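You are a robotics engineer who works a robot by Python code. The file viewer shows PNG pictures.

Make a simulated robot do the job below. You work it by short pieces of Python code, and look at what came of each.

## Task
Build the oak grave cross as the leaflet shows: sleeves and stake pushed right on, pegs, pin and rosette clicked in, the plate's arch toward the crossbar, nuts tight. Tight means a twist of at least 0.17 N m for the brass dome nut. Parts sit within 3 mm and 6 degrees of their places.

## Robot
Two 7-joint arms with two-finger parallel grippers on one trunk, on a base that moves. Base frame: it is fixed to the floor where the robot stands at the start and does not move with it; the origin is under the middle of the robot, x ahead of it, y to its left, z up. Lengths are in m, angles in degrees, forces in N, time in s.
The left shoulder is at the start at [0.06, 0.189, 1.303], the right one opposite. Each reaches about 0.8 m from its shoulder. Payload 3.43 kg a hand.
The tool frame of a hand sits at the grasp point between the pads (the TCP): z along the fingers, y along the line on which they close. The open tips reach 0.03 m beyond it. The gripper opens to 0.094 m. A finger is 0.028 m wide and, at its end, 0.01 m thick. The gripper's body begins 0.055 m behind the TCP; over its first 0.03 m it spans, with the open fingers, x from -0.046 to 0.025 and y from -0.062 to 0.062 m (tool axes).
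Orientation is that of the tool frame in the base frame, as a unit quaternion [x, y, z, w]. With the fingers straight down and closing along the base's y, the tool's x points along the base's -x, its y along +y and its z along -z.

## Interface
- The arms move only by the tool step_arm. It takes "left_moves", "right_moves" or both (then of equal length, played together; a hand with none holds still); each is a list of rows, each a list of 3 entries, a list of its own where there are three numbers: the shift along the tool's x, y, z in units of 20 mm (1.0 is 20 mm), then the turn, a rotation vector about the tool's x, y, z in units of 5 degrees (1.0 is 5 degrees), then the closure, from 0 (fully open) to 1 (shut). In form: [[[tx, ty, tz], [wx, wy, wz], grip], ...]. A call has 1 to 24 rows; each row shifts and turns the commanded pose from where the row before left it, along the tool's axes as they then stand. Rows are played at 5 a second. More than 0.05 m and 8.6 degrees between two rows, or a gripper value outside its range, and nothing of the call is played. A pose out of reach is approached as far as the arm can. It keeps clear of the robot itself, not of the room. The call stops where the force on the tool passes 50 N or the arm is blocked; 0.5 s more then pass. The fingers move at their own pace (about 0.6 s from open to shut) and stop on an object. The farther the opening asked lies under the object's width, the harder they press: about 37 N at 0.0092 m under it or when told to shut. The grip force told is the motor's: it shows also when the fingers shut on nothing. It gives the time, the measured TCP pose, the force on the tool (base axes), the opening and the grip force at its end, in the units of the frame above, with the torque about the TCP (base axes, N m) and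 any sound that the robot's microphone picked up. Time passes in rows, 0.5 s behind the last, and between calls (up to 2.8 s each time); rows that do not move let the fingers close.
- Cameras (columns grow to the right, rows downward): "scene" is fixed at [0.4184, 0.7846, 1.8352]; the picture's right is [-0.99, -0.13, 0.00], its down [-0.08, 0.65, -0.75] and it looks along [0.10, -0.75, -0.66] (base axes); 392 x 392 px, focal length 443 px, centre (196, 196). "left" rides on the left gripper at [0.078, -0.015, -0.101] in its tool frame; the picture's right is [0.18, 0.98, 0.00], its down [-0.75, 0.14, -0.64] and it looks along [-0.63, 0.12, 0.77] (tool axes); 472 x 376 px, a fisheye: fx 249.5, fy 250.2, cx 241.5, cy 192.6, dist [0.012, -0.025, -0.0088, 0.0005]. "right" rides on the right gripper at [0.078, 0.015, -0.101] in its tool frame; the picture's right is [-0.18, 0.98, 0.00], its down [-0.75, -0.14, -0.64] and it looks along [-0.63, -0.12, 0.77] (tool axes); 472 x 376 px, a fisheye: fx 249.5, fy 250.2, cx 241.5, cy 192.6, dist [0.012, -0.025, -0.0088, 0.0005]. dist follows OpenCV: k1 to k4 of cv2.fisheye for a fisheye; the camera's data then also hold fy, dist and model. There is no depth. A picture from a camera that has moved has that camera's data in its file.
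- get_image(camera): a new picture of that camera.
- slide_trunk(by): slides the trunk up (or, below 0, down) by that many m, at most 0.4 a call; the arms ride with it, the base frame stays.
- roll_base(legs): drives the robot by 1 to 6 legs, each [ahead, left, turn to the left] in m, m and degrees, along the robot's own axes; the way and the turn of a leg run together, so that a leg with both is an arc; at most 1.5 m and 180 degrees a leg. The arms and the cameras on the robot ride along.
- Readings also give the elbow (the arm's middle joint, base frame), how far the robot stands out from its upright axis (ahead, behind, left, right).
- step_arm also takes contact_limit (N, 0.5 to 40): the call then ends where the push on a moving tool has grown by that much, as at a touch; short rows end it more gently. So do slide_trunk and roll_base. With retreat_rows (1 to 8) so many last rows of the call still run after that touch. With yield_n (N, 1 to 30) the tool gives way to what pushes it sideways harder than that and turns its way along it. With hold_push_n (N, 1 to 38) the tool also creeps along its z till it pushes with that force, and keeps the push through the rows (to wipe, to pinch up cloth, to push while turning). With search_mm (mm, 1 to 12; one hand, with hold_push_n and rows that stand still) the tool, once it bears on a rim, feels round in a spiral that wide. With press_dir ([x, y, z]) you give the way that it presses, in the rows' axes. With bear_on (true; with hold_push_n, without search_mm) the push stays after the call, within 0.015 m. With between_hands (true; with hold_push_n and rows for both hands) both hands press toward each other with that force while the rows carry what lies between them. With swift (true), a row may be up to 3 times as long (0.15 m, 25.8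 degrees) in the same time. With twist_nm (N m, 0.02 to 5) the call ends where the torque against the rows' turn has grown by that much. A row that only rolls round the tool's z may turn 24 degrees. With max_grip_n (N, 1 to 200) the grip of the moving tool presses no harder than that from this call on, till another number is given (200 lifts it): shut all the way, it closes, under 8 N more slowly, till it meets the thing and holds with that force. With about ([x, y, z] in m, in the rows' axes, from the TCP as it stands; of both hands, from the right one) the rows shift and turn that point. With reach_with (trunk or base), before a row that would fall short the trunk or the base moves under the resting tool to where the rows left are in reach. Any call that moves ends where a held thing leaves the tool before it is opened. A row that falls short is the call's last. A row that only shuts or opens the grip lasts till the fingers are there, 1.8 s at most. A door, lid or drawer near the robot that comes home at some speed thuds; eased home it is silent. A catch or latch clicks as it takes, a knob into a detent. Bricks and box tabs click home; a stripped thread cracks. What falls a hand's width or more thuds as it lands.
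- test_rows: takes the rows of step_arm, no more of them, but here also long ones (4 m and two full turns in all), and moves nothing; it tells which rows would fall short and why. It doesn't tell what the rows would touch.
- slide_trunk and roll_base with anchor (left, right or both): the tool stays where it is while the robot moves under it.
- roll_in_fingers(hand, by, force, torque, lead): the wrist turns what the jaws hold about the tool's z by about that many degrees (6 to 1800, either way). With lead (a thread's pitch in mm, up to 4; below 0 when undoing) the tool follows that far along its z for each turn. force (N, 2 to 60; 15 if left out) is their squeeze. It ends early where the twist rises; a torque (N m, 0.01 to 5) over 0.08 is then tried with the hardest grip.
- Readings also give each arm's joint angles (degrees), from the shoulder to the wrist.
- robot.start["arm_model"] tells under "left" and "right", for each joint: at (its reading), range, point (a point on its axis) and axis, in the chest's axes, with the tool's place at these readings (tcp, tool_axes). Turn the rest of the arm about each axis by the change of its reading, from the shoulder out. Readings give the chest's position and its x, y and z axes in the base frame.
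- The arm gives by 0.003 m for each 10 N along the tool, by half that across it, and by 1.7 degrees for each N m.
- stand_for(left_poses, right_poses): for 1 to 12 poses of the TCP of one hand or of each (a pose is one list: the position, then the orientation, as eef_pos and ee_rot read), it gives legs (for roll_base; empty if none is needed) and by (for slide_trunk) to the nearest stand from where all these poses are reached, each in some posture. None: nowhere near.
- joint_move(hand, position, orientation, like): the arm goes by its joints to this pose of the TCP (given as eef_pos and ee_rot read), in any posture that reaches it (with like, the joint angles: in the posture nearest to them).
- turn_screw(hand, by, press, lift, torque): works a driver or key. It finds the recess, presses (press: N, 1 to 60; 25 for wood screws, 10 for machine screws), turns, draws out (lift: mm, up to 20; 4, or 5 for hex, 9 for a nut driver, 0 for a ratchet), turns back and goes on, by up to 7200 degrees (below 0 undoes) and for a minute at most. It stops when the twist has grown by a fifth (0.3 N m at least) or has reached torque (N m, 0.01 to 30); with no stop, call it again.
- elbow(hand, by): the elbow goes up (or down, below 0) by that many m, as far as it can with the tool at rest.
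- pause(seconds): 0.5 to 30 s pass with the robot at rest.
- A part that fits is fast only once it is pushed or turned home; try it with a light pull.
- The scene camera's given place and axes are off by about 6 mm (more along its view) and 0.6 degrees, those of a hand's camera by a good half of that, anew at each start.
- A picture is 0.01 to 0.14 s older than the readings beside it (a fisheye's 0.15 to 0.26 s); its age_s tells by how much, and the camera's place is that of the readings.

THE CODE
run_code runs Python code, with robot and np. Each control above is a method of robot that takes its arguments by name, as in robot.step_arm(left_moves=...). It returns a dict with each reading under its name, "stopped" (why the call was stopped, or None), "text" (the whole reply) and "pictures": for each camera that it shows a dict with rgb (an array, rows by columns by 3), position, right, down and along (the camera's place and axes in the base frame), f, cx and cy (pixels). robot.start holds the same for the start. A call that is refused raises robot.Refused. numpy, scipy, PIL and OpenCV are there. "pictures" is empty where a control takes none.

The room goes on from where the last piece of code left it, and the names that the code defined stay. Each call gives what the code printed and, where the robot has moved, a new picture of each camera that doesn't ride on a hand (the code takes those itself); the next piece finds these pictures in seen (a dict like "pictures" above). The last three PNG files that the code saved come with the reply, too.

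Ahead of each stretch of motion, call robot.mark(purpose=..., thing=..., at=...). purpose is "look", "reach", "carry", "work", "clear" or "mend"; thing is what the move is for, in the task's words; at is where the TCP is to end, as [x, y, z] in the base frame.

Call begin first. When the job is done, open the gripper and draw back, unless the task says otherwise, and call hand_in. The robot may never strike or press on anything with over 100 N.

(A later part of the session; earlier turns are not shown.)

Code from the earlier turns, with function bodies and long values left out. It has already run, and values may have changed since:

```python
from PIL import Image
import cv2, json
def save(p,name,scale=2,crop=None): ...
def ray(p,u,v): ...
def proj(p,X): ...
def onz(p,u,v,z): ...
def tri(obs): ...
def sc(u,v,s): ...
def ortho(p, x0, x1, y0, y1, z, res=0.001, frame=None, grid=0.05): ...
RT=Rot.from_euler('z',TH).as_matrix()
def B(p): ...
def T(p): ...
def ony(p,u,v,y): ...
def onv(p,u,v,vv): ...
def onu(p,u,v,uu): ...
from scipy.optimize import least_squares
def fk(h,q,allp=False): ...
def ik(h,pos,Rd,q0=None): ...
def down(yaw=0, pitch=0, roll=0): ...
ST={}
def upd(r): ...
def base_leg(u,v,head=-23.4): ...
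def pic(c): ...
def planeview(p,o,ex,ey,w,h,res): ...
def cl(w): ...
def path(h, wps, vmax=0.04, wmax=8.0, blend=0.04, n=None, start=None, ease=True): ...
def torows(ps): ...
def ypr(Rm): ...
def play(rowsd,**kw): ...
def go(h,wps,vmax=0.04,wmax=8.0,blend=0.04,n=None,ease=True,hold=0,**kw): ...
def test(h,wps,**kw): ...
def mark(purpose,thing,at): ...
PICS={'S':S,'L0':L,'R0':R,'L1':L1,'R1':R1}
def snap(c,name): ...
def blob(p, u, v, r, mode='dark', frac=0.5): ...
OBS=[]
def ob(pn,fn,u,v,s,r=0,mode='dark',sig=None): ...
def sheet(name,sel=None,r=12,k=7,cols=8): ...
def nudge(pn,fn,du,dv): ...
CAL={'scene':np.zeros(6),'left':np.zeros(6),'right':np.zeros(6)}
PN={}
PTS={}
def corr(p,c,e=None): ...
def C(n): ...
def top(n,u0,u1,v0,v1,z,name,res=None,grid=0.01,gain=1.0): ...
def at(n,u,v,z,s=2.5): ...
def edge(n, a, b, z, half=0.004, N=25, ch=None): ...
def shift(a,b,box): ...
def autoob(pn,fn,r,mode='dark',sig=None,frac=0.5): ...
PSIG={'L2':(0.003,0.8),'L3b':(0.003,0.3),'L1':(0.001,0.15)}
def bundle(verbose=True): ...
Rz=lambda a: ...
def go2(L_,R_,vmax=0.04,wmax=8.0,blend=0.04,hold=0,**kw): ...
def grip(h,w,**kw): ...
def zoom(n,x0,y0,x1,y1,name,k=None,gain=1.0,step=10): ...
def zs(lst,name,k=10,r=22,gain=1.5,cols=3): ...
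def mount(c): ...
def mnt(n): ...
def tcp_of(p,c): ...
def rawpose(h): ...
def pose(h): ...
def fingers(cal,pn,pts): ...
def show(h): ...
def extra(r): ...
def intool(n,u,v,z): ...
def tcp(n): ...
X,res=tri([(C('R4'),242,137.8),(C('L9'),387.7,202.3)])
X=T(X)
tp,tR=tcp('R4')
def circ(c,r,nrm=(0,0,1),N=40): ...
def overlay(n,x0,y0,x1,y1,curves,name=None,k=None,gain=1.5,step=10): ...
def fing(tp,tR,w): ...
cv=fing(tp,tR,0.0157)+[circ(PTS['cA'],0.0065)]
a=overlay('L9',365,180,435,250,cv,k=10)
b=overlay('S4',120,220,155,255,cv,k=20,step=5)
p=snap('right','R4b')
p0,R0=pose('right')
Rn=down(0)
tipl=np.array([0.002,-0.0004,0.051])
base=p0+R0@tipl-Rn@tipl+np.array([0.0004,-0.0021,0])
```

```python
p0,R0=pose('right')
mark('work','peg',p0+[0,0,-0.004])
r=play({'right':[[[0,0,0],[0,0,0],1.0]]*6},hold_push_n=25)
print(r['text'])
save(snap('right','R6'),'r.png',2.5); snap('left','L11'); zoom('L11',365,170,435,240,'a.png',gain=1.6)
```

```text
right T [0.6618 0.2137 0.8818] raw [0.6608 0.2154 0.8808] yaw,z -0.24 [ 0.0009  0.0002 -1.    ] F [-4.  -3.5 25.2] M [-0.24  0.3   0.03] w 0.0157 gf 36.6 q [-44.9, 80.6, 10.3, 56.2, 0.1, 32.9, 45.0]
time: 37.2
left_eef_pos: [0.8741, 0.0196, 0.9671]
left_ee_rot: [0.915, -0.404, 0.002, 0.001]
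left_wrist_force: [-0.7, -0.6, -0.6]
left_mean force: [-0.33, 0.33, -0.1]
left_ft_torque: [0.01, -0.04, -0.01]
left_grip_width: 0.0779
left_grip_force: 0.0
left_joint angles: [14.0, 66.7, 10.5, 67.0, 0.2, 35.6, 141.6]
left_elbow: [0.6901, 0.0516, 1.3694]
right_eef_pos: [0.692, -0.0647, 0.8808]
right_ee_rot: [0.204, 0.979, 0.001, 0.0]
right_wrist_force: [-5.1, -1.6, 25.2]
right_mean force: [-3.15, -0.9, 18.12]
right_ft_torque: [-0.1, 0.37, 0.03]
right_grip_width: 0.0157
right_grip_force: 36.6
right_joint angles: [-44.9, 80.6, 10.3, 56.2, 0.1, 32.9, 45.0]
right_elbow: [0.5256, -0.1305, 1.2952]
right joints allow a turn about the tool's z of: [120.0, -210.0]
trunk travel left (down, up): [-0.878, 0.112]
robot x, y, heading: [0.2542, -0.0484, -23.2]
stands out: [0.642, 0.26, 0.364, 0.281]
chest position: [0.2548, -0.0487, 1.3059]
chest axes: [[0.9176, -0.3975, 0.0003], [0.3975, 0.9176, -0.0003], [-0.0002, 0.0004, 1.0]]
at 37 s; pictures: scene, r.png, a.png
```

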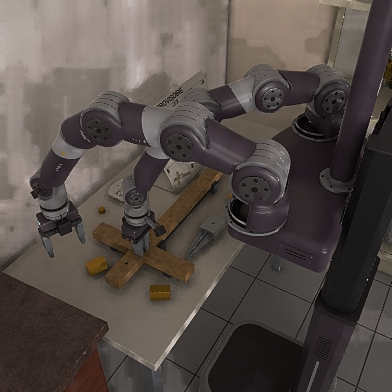

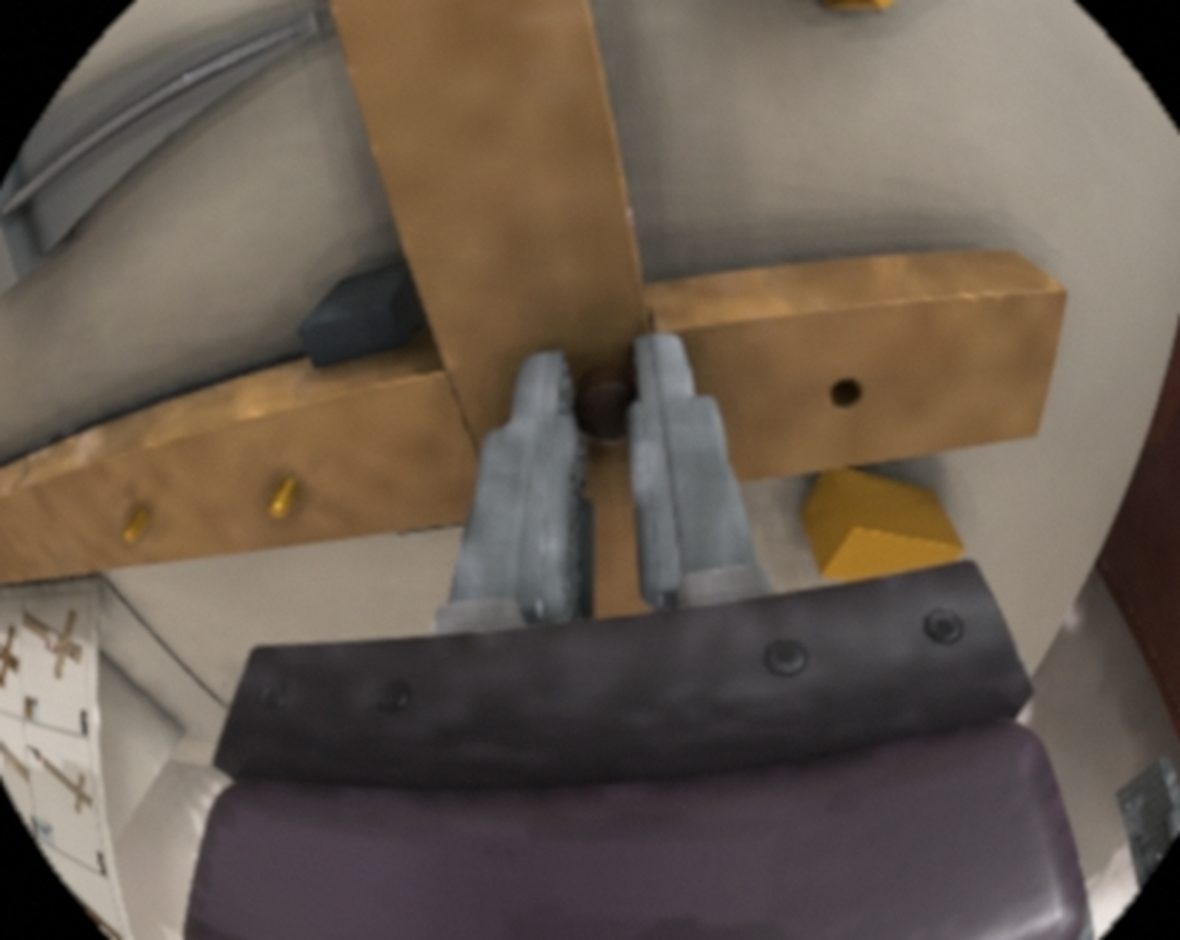

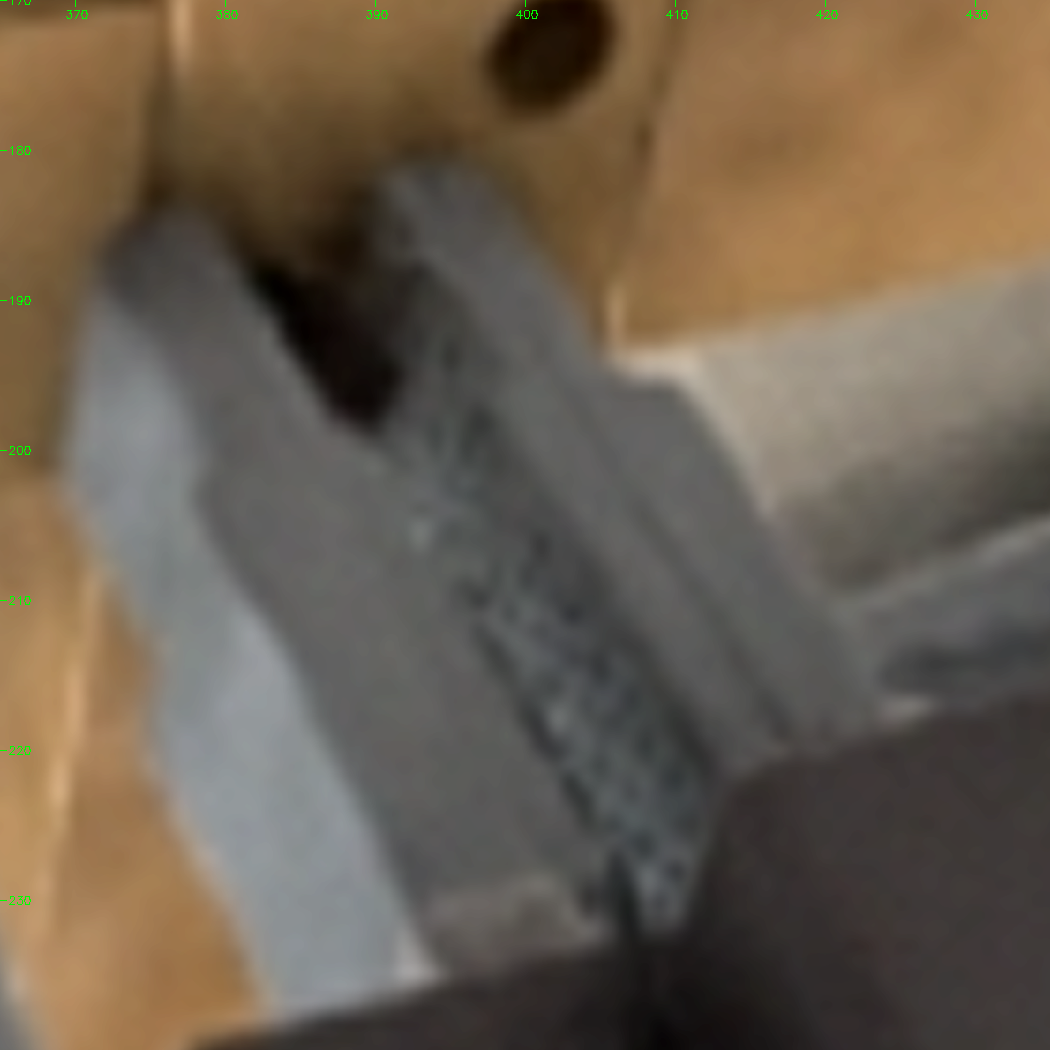

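```python
p0,R0=pose('right')
mark('work','peg',p0+[0,0,0.004])
grip('right',0.022)
```

```text
right T [0.662  0.2155 0.8826] raw [0.6615 0.2171 0.8819] yaw,z -0.31 [ 0.0014  0.0007 -1.    ] F [ 0.1 -0.6  0.4] M [0.03 0.   0.  ] w 0.0225 gf 0.0 q [-45.1, 79.8, 10.7, 57.0, 0.0, 32.2, 45.4]
at 39 s; pictures: scene
```

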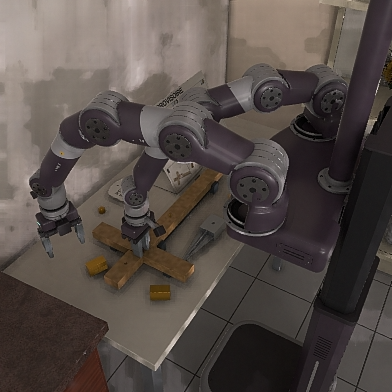

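```python
p0,R0=pose('right')
snap('right','R7'); 
go('right',[(np.array([0.6605,0.2128,0.8862]),down(0),cl(0.022))],vmax=0.01)
snap('right','R8')
grip('right',None)
r=play({'right':[[[0,0,0],[0,0,0],1.0]]*6},hold_push_n=25)
snap('right','R9')
Image.fromarray(np.hstack([zoom(n,215,120,270,190,None,k=8,gain=2) for n in('R7','R8','R9')])).save('a.png')
```

```text
right T [0.6628 0.2127 0.8817] raw [0.6615 0.2168 0.8818] yaw,z -0.02 [ 0.0023  0.0029 -1.    ] F [ 1.8  4.7 13.3] M [-0.05  0.11 -0.01] w 0.022 gf 0.1 q [-44.9, 79.9, 10.8, 56.9, 0.2, 32.1, 44.6]
right T [0.6609 0.2137 0.8831] raw [0.6612 0.2143 0.8816] yaw,z 0.7 [ 0.0051  0.0052 -1.    ] F [ 0.8  0.8 15.2] M [-0.13  0.1   0.12] w 0.0157 gf 36.8 q [-44.9, 79.6, 10.9, 57.2, 0.1, 31.8, 44.1]
right T [0.661  0.2138 0.883 ] raw [0.6612 0.2144 0.8814] yaw,z 0.72 [ 0.0051  0.0048 -1.    ] F [ 0.2  1.6 23.2] M [-0.19  0.22  0.05] w 0.0157 gf 37.1 q [-44.9, 79.9, 10.8, 56.9, 0.2, 32.1, 44.0]
at 42 s; pictures: scene, a.png
```

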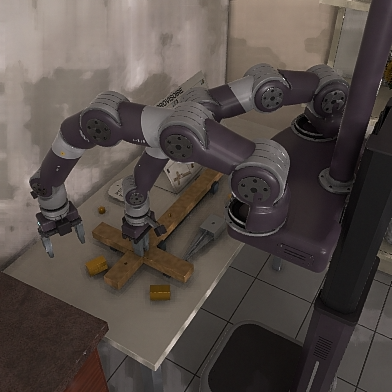

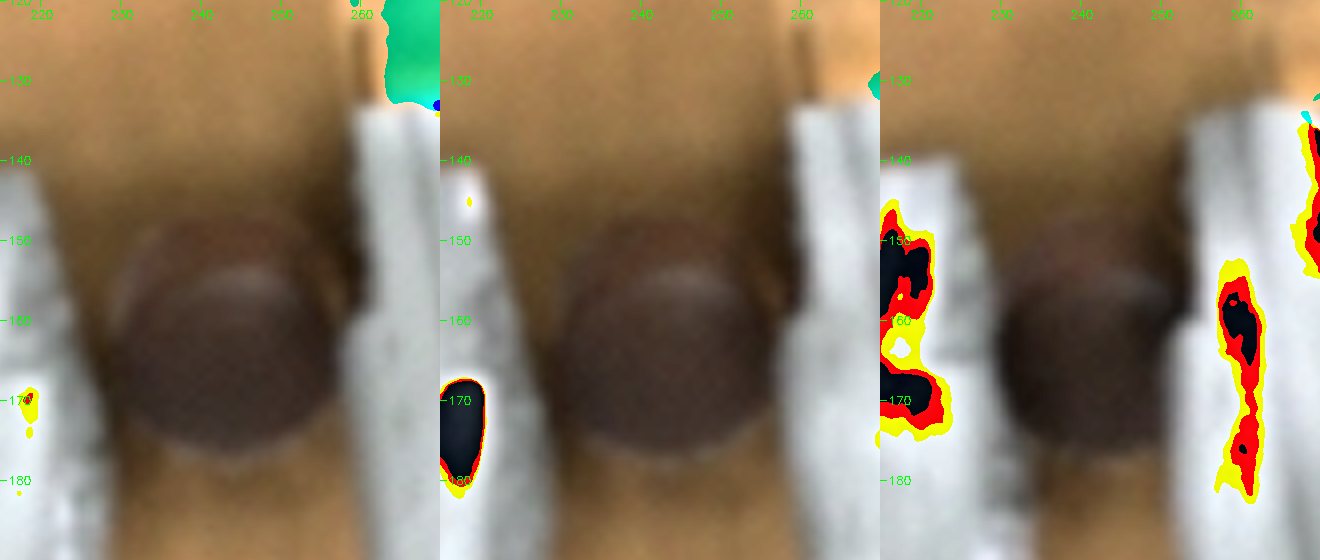

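```python
def zoom(n,x0,y0,x1,y1,name,k=None,gain=1.0,step=10):
    p=PICS[n]; k=k or int(min(1400/(x1-x0),1100/(y1-y0)))
    M=np.array([[k,0,-x0*k],[0,k,-y0*k]],float)
    im=cv2.warpAffine(p['rgb'],M,((x1-x0)*k,(y1-y0)*k),flags=cv2.INTER_CUBIC); im=np.clip(im*float(gain),0,255).astype(np.uint8)
    for x in range(-(-x0//step)*step,x1,step):
        cv2.line(im,((x-x0)*k,0),((x-x0)*k,6),(0,255,0),1); cv2.putText(im,str(x),((x-x0)*k-10,18),0,0.38,(0,255,0),1)
    for y in range(-(-y0//step)*step,y1,step):
        cv2.line(im,(0,(y-y0)*k),(6,(y-y0)*k),(0,255,0),1); cv2.putText(im,str(y),(8,(y-y0)*k+4),0,0.38,(0,255,0),1)
    if name: Image.fromarray(im).save(name)
    return im
def localize(n,obs,sp=0.002,sr=0.15):
    # pose correction of one picture from known points: obs = [(point(table) or name,u,v,sigma)]
    p=PICS[n]; X=np.array([B(PTS[o[0]] if isinstance(o[0],str) else o[0]) for o in obs]); uv=np.array([o[1:3] for o in obs]); sg=np.array([[o[3]] for o in obs])
    f=lambda e:np.r_[((proj(corr(p,CAL[p['cam']],e),X)-uv)/sg).ravel(),e[:3]/sp,e[3:]/np.radians(sr)]
    s=least_squares(f,np.zeros(6),x_scale=0.001); PN[n]=s.x
    print(n,'corr',np.round(T(s.x[:3])*1000,1),np.round(np.degrees(T(s.x[3:])),2),'res',np.round(s.fun[:-6].reshape(-1,2)*sg,1).tolist())
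def bl(n,f,r,mode='dark'):
    u,v=proj(C(n),B(PTS[f])); return (f,*blob(PICS[n],u,v,r,mode),0.3)
PN['R7']=PN['R4'].copy()
localize('R7',[bl('R7','ros',11)])
print(tcp('R7')[0])
for z in (0.858,0.86,0.862,0.864): print(z,at('R7',242.7,165.3,z,1),np.linalg.norm(at('R7',228.7,166,z,1)-at('R7',256.8,164,z,1)),at('R7',242,153.3,z,1))
for z in (0.8514,0.853,0.855): print(z,at('R7',241,145.5,z,1))
cv=[circ(PTS['cA'],0.008),circ(PTS['cA']+[0,0,0.008],0.008)]
overlay('R7',215,120,275,190,cv,'a.png',k=12,gain=2)
```

```text
R7 corr [-1.8  0.7 -1. ] [-0.    0.01  0.01] res [[0.0, -0.0]]
[0.6603 0.2162 0.8816]
0.858 [0.6621 0.2157 0.858 ] 0.016604604948417475 [0.6539 0.2168 0.858 ]
0.86 [0.6607 0.2159 0.86  ] 0.016332386739198762 [0.6527 0.217  0.86  ]
0.862 [0.6594 0.2161 0.862 ] 0.016060168529979955 [0.6515 0.2173 0.862 ]
0.864 [0.6581 0.2164 0.864 ] 0.015787950320761236 [0.6503 0.2175 0.864 ]
0.8514 [0.6524 0.2165 0.8514]
0.853 [0.6515 0.2167 0.853 ]
0.855 [0.6504 0.2169 0.855 ]
at 42 s; pictures: a.png
```

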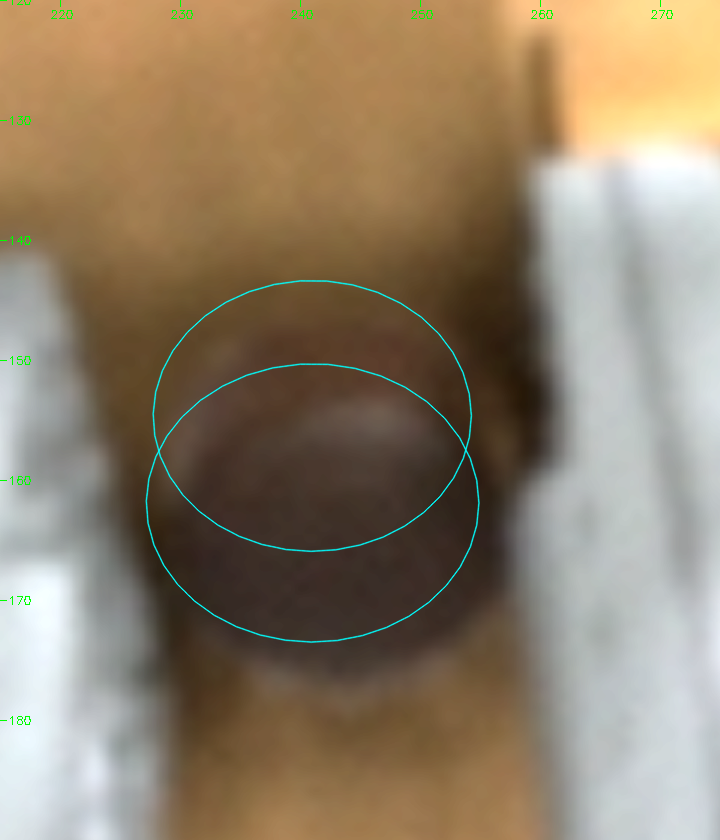

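```python
p0,R0=pose('right')
mark('work','peg',p0+[0,0,0.003])
rows=[[[0,0,0],[0,0,0],cl(0.022)]]+torows(path('right',[(p0+[0,0,0.012],Rz(-0.7)@down(0.7),cl(0.022))],vmax=0.006,start=(p0,R0)))
for rw in rows: rw[2]=cl(0.022)
r=play({'right':rows})
```

```text
right T [0.6614 0.2112 0.8825] raw [0.6601 0.213  0.8825] yaw,z -0.03 [-0.0051 -0.0019 -1.    ] F [0.1 1.1 0.7] M [ 0.07 -0.04 -0.03] w 0.0216 gf 1.3 q [-44.8, 79.1, 11.3, 57.7, 0.3, 32.0, 44.6]
at 43 s; pictures: scene
```

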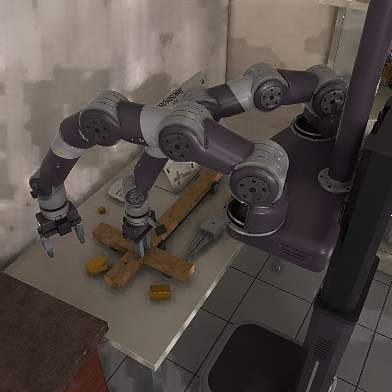

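```python
p0,R0=pose('right')
go('right',[(p0+[-0.0003,0.002,0.0045],down(0),cl(0.022))],vmax=0.01)
if pose('right')[0][2]>0.8855:
    grip('right',None)
    p0,R0=pose('right')
    r=go('right',[(p0+[0,0,-0.014],R0,1.0)],vmax=0.002,ease=False,contact_limit=28)
snap('right','R9')
zoom('R9',215,120,270,190,'a.png',k=10,gain=2)
```

```text
right T [0.6579 0.2117 0.8877] raw [0.6579 0.2145 0.8873] yaw,z -0.1 [-0.001   0.0016 -1.    ] F [-0.8  0.3  1.2] M [ 0.01  0.   -0.01] w 0.0216 gf 0.1 q [-45.1, 77.9, 11.7, 58.8, 0.1, 31.5, 45.1]
right T [0.6575 0.2132 0.8877] raw [0.6593 0.2137 0.8876] yaw,z -0.15 [-0.0018 -0.0008 -1.    ] F [ 0.3  0.8 -0.2] M [ 0.02  0.01 -0.02] w 0.0155 gf 36.4 q [-45.2, 78.0, 11.6, 58.6, 0.1, 31.7, 45.1]
>> None | heard: snap
right T [0.6605 0.214  0.8825] raw [0.6592 0.2152 0.8826] yaw,z -0.25 [-0.0001  0.0006 -1.    ] F [-4.7  0.  20.9] M [-0.3  -0.04  0.14] w 0.0155 gf 36.9 q [-45.0, 80.1, 10.8, 56.3, 0.1, 32.7, 45.1]
at 46 s; pictures: scene, a.png
```

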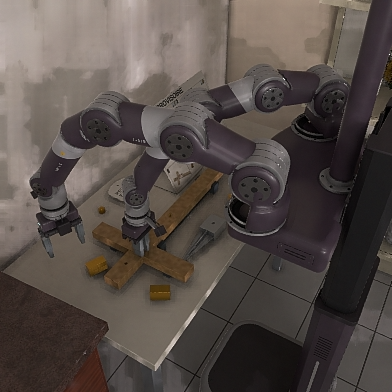

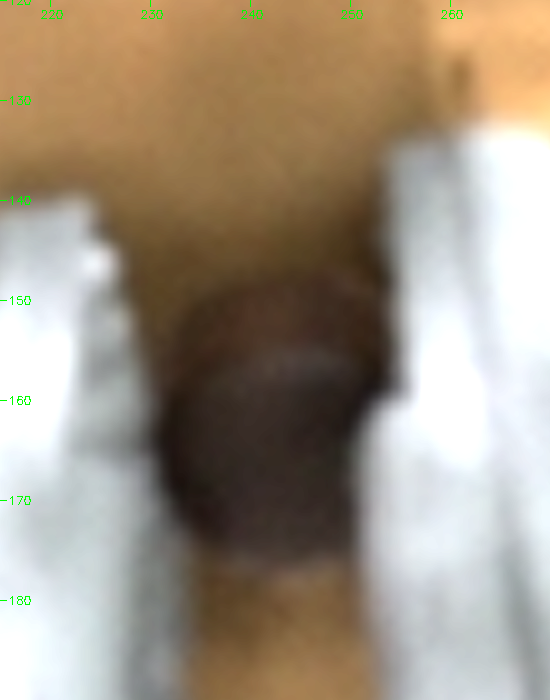

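```python
p0,R0=pose('right')
mark('work','peg',p0+[0,0,0.002])
r=go('right',[(p0+[0,0,0.0115],R0,1.0)],vmax=0.004,ease=False,hold=1)
snap('right','R10')
zoom('R10',215,120,270,190,'a.png',k=10,gain=2)
```

```text
right T [0.6604 0.2113 0.8833] raw [0.6595 0.2159 0.8816] yaw,z -0.07 [-0.0007  0.002  -1.    ] F [ 1.1  2.  -0.4] M [ 0.09 -0.07  0.04] w 0.0154 gf 36.7 q [-45.1, 78.7, 11.7, 58.0, 0.3, 31.3, 44.8]
at 47 s; pictures: scene, a.png
```

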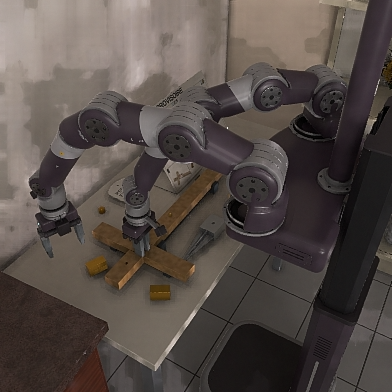

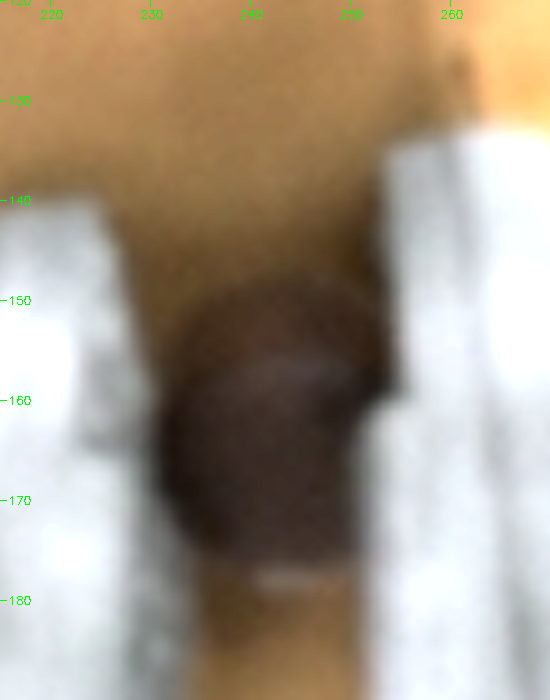

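```python
p0,R0=pose('right')
r=go('right',[(p0+[0,0,0.0028],R0,1.0)],vmax=0.004,ease=False,hold=2)
print(ST.get('right_mean force'))
```

```text
right T [0.6596 0.2124 0.8868] raw [0.6601 0.2147 0.8855] yaw,z -0.1 [-0.0045 -0.0002 -1.    ] F [-0.2 -1.2 -0.8] M [ 0.04 -0.    0.02] w 0.0154 gf 37.2 q [-45.1, 78.4, 11.6, 58.2, 0.3, 31.7, 44.9]
[-0.27, -1.05, -1.15]
at 48 s; pictures: scene
```

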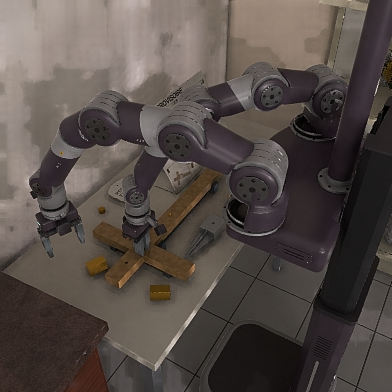

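```python
snap('right','R11'); snap('left','L12')
Image.fromarray(np.hstack([zoom(n,215,120,270,190,None,k=6,gain=2) for n in('R4','R9','R10','R11')])).save('a.png')
Image.fromarray(np.hstack([zoom(n,365,170,415,220,None,k=9,gain=2.2) for n in('L10','L11','L12')])).save('b.png')
for n in ('R5','R6','R7','R8','R9','R10','R11'):
    PN[n]=PN['R7'].copy(); o=bl(n,'ros',11); localize(n,[o]); print('   ',np.round(o[1:3],1),tcp(n)[0])
```

```text
R5 corr [-0.7  3.9  0.9] [0.02 0.   0.01] res [[0.1, -0.0]]
    [336.3 153.9] [0.6606 0.2159 0.8858]
R6 corr [-0.9  2.4  0.2] [0.01 0.   0.01] res [[0.0, -0.0]]
    [338.  156.6] [0.6609 0.2161 0.882 ]
R7 corr [-1.8  0.7 -1. ] [-0.    0.01  0.01] res [[0.0, -0.0]]
    [338.1 157.7] [0.6603 0.2162 0.8816]
R8 corr [-2.6  3.4 -0.6] [0.01 0.01 0.02] res [[0.0, -0.0]]
    [338.  158.4] [0.6602 0.2161 0.8811]
R9 corr [-1.4  1.7 -0.4] [0.   0.   0.01] res [[0.0, -0.0]]
    [338.3 158.8] [0.6591 0.2158 0.8821]
R10 corr [-2.3  3.7 -0.3] [0.01 0.01 0.02] res [[0.1, -0.0]]
    [338.8 159.4] [0.6581 0.215  0.883 ]
R11 corr [-3.   1.8 -1.4] [-0.    0.01  0.02] res [[0.0, -0.1]]
    [338.8 159.5] [0.6567 0.2143 0.8853]
at 48 s; pictures: a.png, b.png
```

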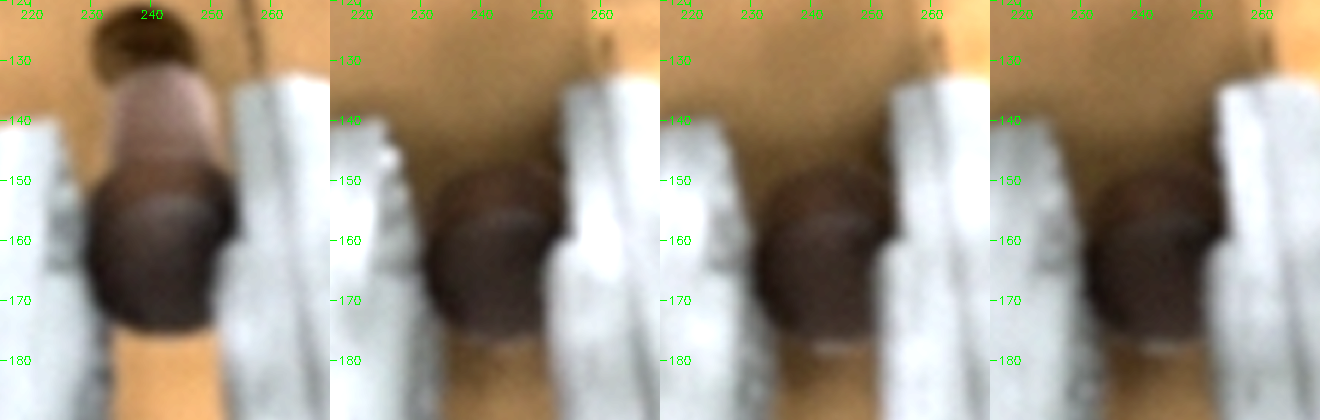

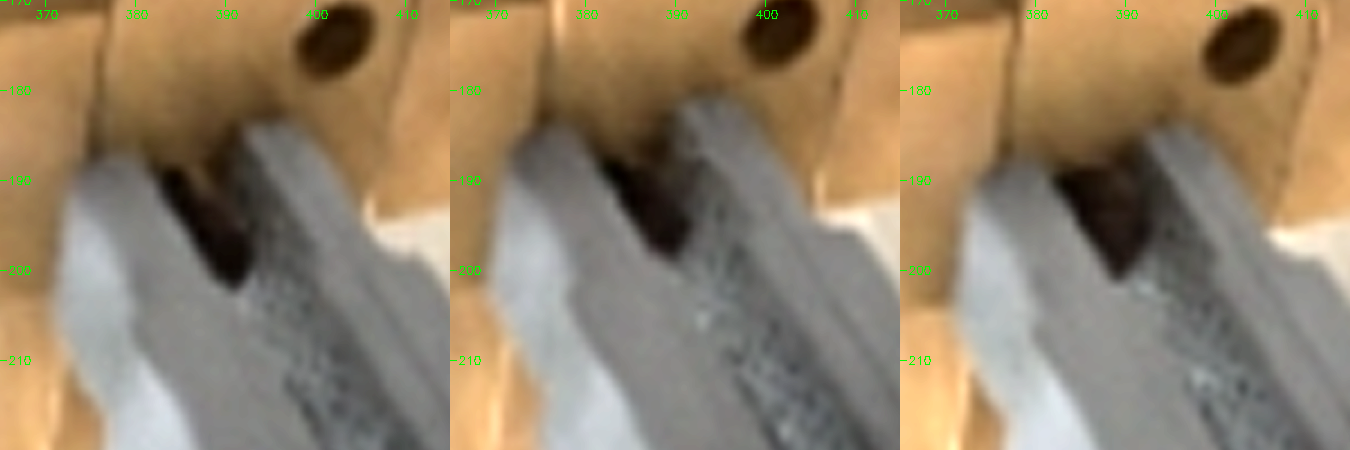

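```python
for a,b in (('R9','R10'),('R10','R11'),('R7','R11')):
    print(a,b,'sleeve',np.round(shift(a,b,(315,180,395,228))[0],2),'ros',np.round(shift(a,b,(310,135,370,180))[0],2),'stud',np.round(shift(a,b,(30,180,140,225))[0],2),'stake',np.round(shift(a,b,(10,10,130,100))[0],2))
for a,b in (('L9','L12'),('L11','L12')):
    print(a,b,'sleeve',np.round(shift(a,b,(265,85,340,145))[0],2),'end',np.round(shift(a,b,(355,20,435,75))[0],2),'cB',np.round(shift(a,b,(385,150,420,182))[0],2))
print(ST['trunk travel left (down, up)'],ST['chest position'])
save(PICS['R11'],'r.png',2.5)
```

```text
R9 R10 sleeve [0.15 0.35] ros [0.59 0.87] stud [-0.27  0.99] stake [ 0.11 -0.33]
R10 R11 sleeve [ 0.32 -0.64] ros [0.09 0.88] stud [0.69 0.17] stake [1.2  0.23]
R7 R11 sleeve [0.14 0.89] ros [0.52 2.09] stud [0.93 1.11] stake [2.55 0.46]
L9 L12 sleeve [0.23 0.09] end [0.97 0.47] cB [1.14 0.8 ]
L11 L12 sleeve [0.8  1.01] end [1.87 1.21] cB [1.19 1.53]
[-0.878, 0.112] [0.2594, -0.0479, 1.3054]
at 48 s; pictures: r.png
```

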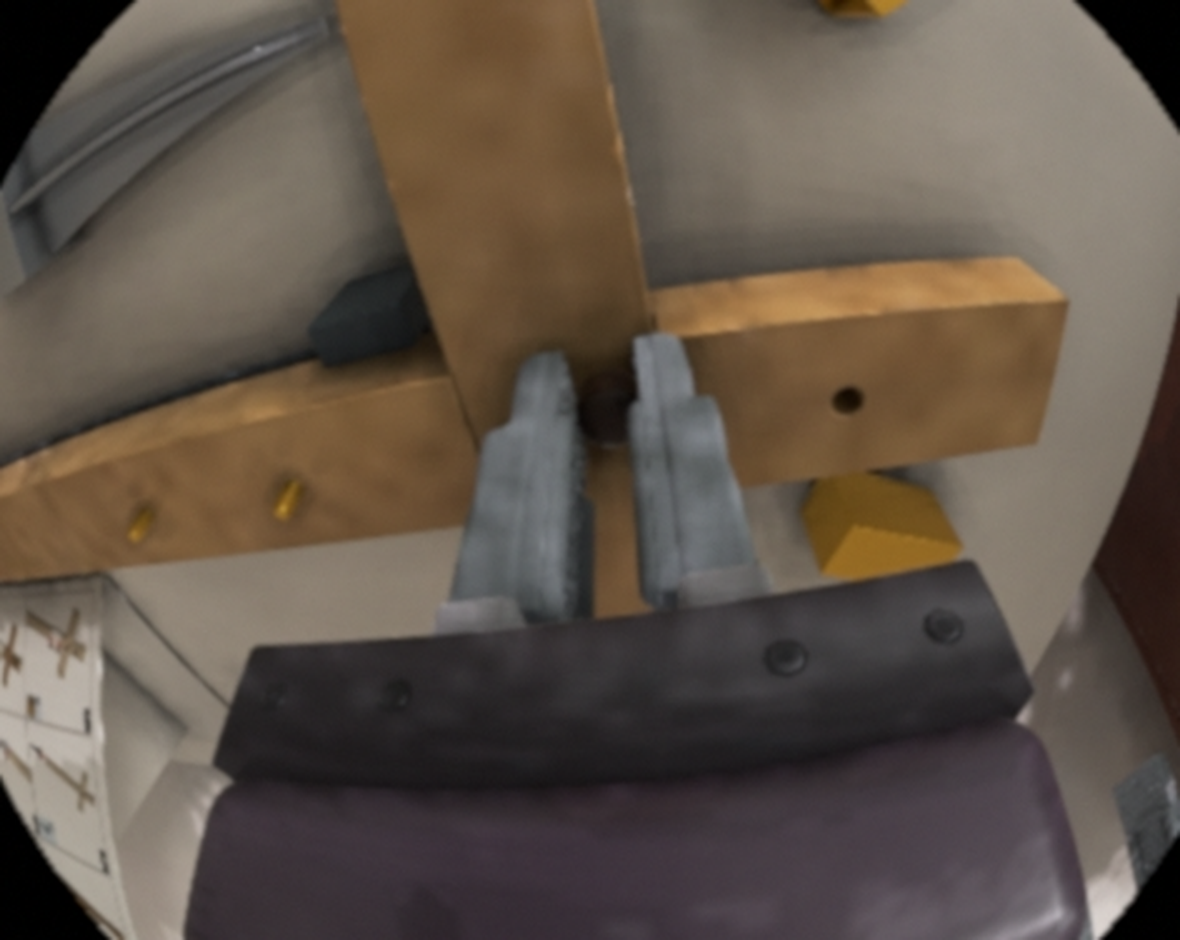

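```python
p0,R0=pose('right')
r=go('right',[(p0+[0,0,0.004],R0,1.0)],vmax=0.001,ease=False,hold=2,contact_limit=3)
print(ST.get('right_mean force'))
snap('right','R12'); snap('left','L13')
for a,b in (('R11','R12'),):
    print(a,b,'sleeve',np.round(shift(a,b,(315,180,395,228))[0],2),'ros',np.round(shift(a,b,(310,135,370,180))[0],2),'stud',np.round(shift(a,b,(30,180,140,225))[0],2),'stake',np.round(shift(a,b,(10,10,130,100))[0],2))
for a,b in (('L12','L13'),):
    print(a,b,'sleeve',np.round(shift(a,b,(265,85,340,145))[0],2),'end',np.round(shift(a,b,(355,20,435,75))[0],2),'cB',np.round(shift(a,b,(385,150,420,182))[0],2))
Image.fromarray(np.hstack([zoom(n,215,120,270,190,None,k=8,gain=2) for n in('R11','R12')])).save('a.png')
```

```text
right T [0.6595 0.2119 0.8893] raw [0.6594 0.2143 0.8882] yaw,z -0.19 [-0.0021  0.0023 -1.    ] F [ 0.4 -1.8 -1.1] M [0.05 0.03 0.05] w 0.0154 gf 37.3 q [-45.1, 77.6, 11.9, 58.9, 0.3, 31.6, 45.0]
[-0.14, -1.37, -1.0]
R11 R12 sleeve [-1.34 -2.6 ] ros [-0.17  1.15] stud [ 0.23 -0.39] stake [-0.19  0.76]
L12 L13 sleeve [ 0.59 -0.23] end [0.75 0.9 ] cB [1.44 1.6 ]
at 49 s; pictures: scene, a.png
```

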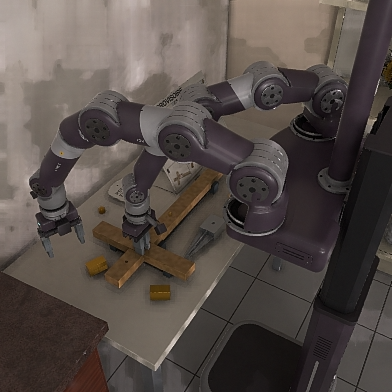

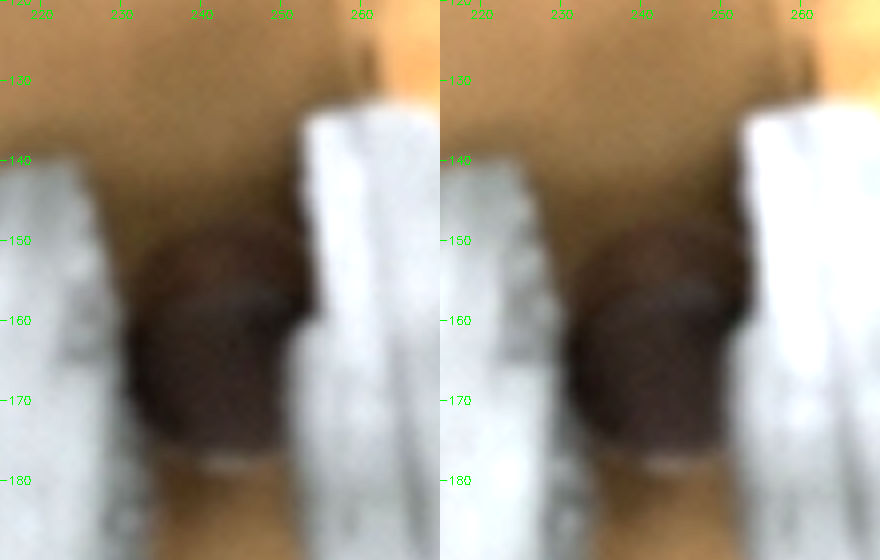

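```python
p0,R0=pose('right')
mark('work','peg',p0+[0,0,-0.007])
r=go('right',[(p0+[0,0,-0.0075],R0,1.0)],vmax=0.0025,ease=False,hold=1)
snap('right','R13'); snap('left','L14')
for a,b in (('L9','L14'),):
    print(a,b,'sleeve',np.round(shift(a,b,(265,85,340,145))[0],2),'end',np.round(shift(a,b,(355,20,435,75))[0],2),'cB',np.round(shift(a,b,(385,150,420,182))[0],2))
```

```text
right T [0.6604 0.2126 0.8854] raw [0.6593 0.2141 0.8832] yaw,z -0.1 [-0.0028  0.0001 -1.    ] F [-0.1  0.6 -1.3] M [ 0.06 -0.01  0.02] w 0.0154 gf 36.8 q [-45.0, 78.5, 11.8, 58.1, 0.3, 31.5, 44.8]
L9 L14 sleeve [0.63 0.02] end [0.09 0.2 ] cB [0.75 0.33]
at 51 s; pictures: scene
```

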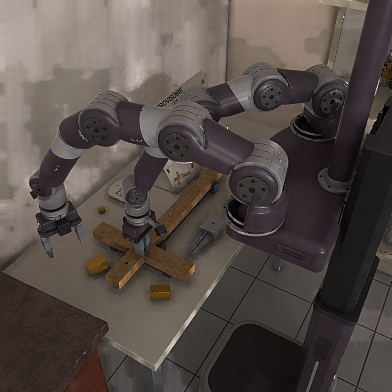

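```python
g=(at('R2',179.7,139.3,0.839,1)+at('R3',163.5,176.0,0.839,1))/2; print(g)
g=g+[0,0,0.0255]
p0,R0=pose('right')
mark('clear','peg',p0+[0,0,0.05])
grip('right',0.024)
p0,R0=pose('right')
mark('reach','peg',g)
r=go('right',[(p0+[0,0,0.06],R0,cl(0.026)),(g+[0,0.02,0.06],down(0),cl(0.032)),(g+[0,0,0.03],down(0),cl(0.032)),(g,down(0),cl(0.032))],hold=2)
snap('right','R14'); snap('left','L15')
zoom('R14',180,100,300,200,'a.png',gain=1.8); zoom('L15',365,160,425,215,'b.png',gain=1.5,k=14)
```

```text
[ 0.4975 -0.4416  0.839 ]
right T [0.6604 0.2125 0.8856] raw [0.6593 0.2139 0.8835] yaw,z -0.1 [-0.0043 -0.0012 -1.    ] F [-0.3  0.2 -0.5] M [ 0.02 -0.01  0.  ] w 0.0243 gf 0.0 q [-45.0, 78.7, 11.6, 57.8, 0.4, 31.9, 44.8]
right T [ 0.4945 -0.4414  0.8622] raw [ 0.4935 -0.4403  0.862 ] yaw,z -0.05 [-0.     -0.0019 -1.    ] F [-0.1 -0.4  0.1] M [-0.02 -0.01  0.  ] w 0.0313 gf 0.1 q [59.8, 68.1, 21.4, 87.4, 1.0, 2.9, -60.8]
at 58 s; pictures: scene, a.png, b.png
```

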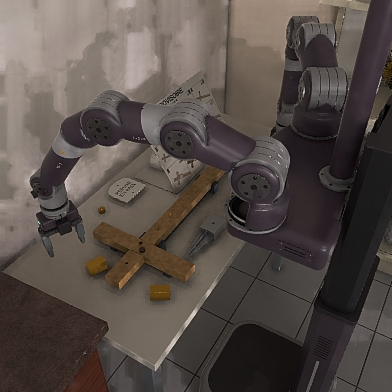

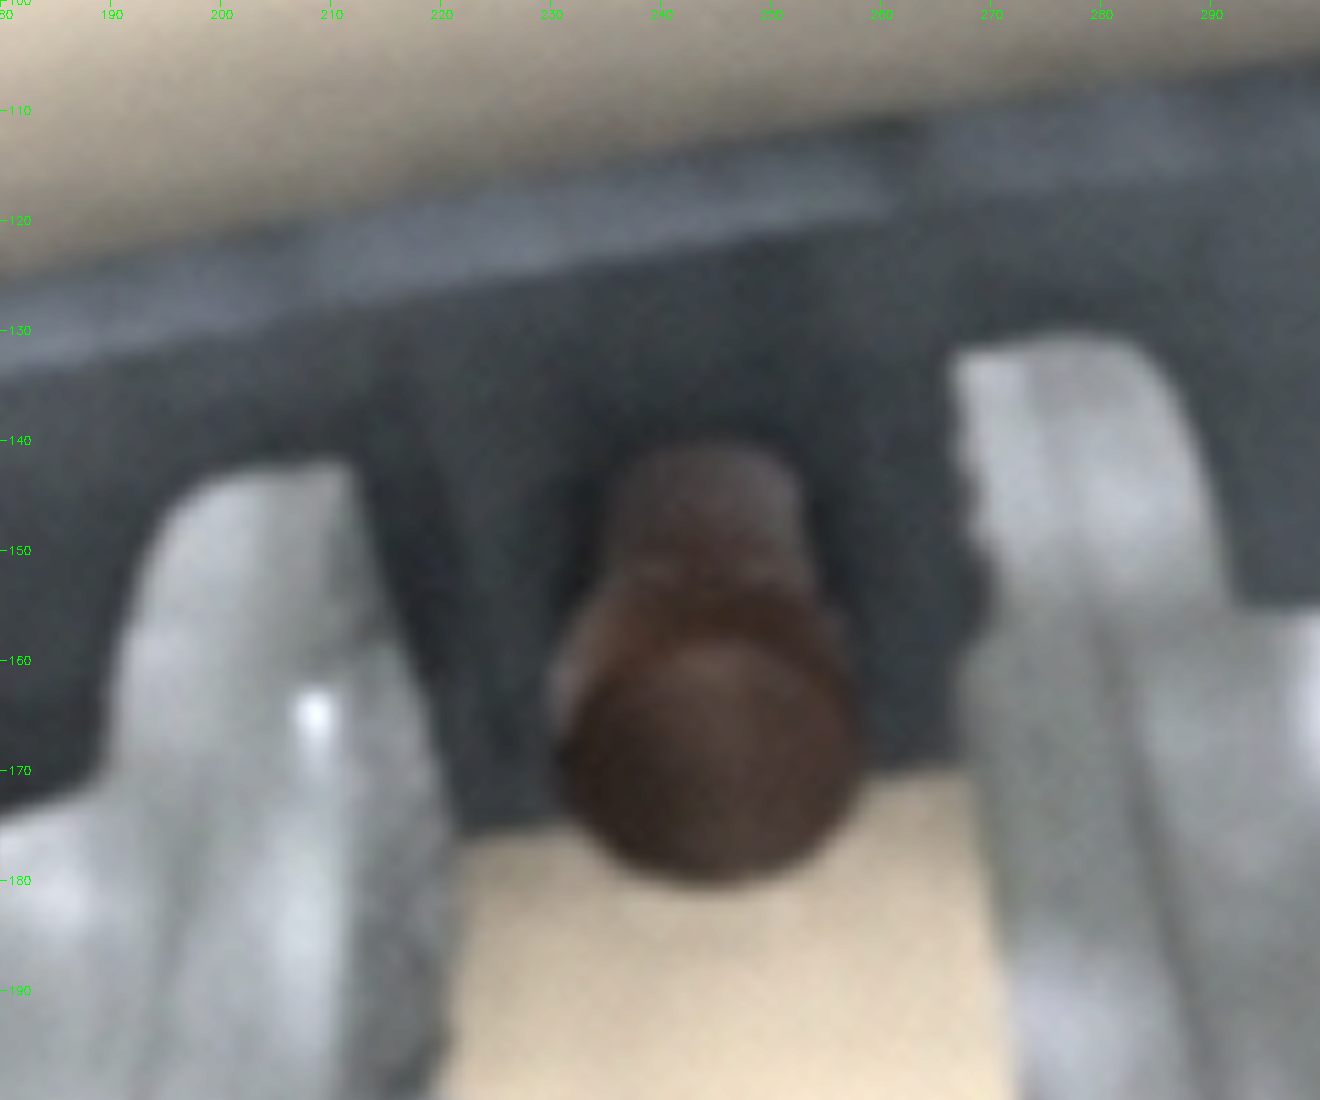

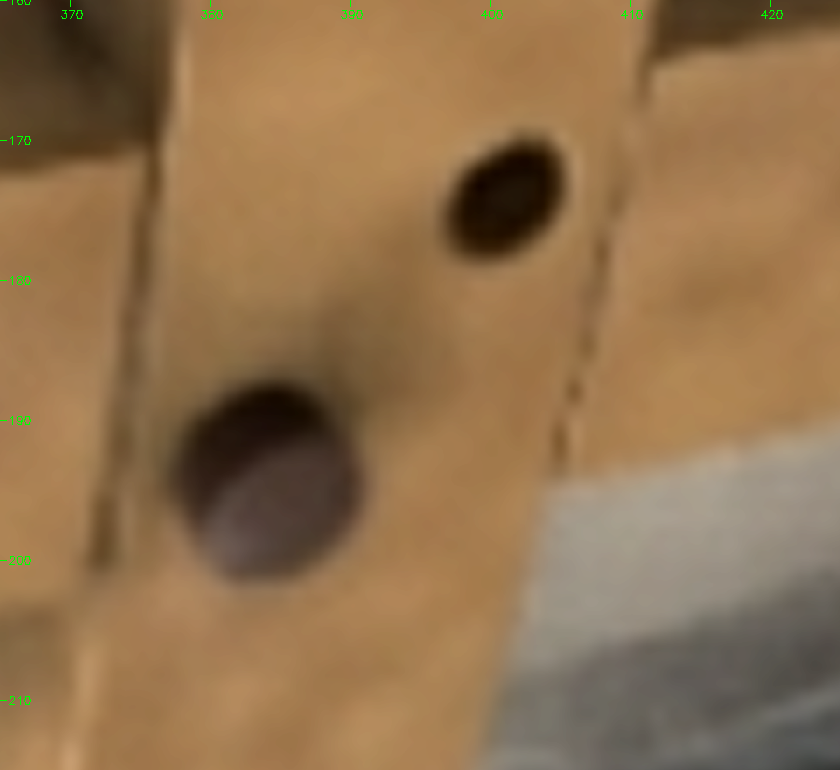

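```python
x=intool('R14',244.5,170,0.0232); print(x)
p0,R0=pose('right')
go('right',[(p0+R0@np.array([x[0],x[1],0])+[0,0,0.002],R0,cl(0.03))],vmax=0.01)
grip('right',None)
snap('right','R15')
p0,R0=pose('right')
tgt=np.array([0.6825,0.1885,0.921])
wp=[(p0+[0,0,0.07],R0,1.0),(np.array([0.665,0.14,0.955]),down(-22),1.0),(tgt,down(-25),1.0)]
mark('carry','peg',[0.6825,0.191,0.884])
r=go('right',wp,hold=2)
save(snap('right','R16'),'r.png',2.5); snap('left','L16')
a=zoom('R16',205,105,280,185,None,gain=1.6,k=10); b=zoom('L16',375,160,440,240,None,gain=1.6,k=10)
Image.fromarray(np.hstack([a,b])).save('a.png')
```

```text
[-0.005  -0.0001  0.0232]
right T [ 0.4979 -0.4428  0.8649] raw [ 0.499  -0.4391  0.8623] yaw,z 0.1 [ 0.0003  0.0001 -1.    ] F [ 0.1  1.2 -0.2] M [-0.03 -0.01  0.  ] w 0.0299 gf 0.1 q [59.0, 67.9, 21.1, 87.3, 0.0, 3.5, -59.1]
right T [ 0.5005 -0.4408  0.8641] raw [ 0.4994 -0.439   0.8623] yaw,z 0.11 [-0.001  -0.0002 -1.    ] F [ 0.1 -0.4  0.2] M [-0.   -0.04 -0.03] w 0.0155 gf 37.3 q [58.9, 68.0, 21.1, 87.3, -0.5, 3.6, -58.5]
right T [0.6844 0.1874 0.9213] raw [0.6854 0.1896 0.9207] yaw,z -25.27 [ 0.0009  0.0008 -1.    ] F [-0.3  0.3 -1.4] M [ 0.01  0.   -0.01] w 0.0155 gf 37.4 q [-41.0, 71.5, 15.2, 60.2, 0.1, 33.0, 66.1]
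at 65 s; pictures: scene, r.png, a.png
```

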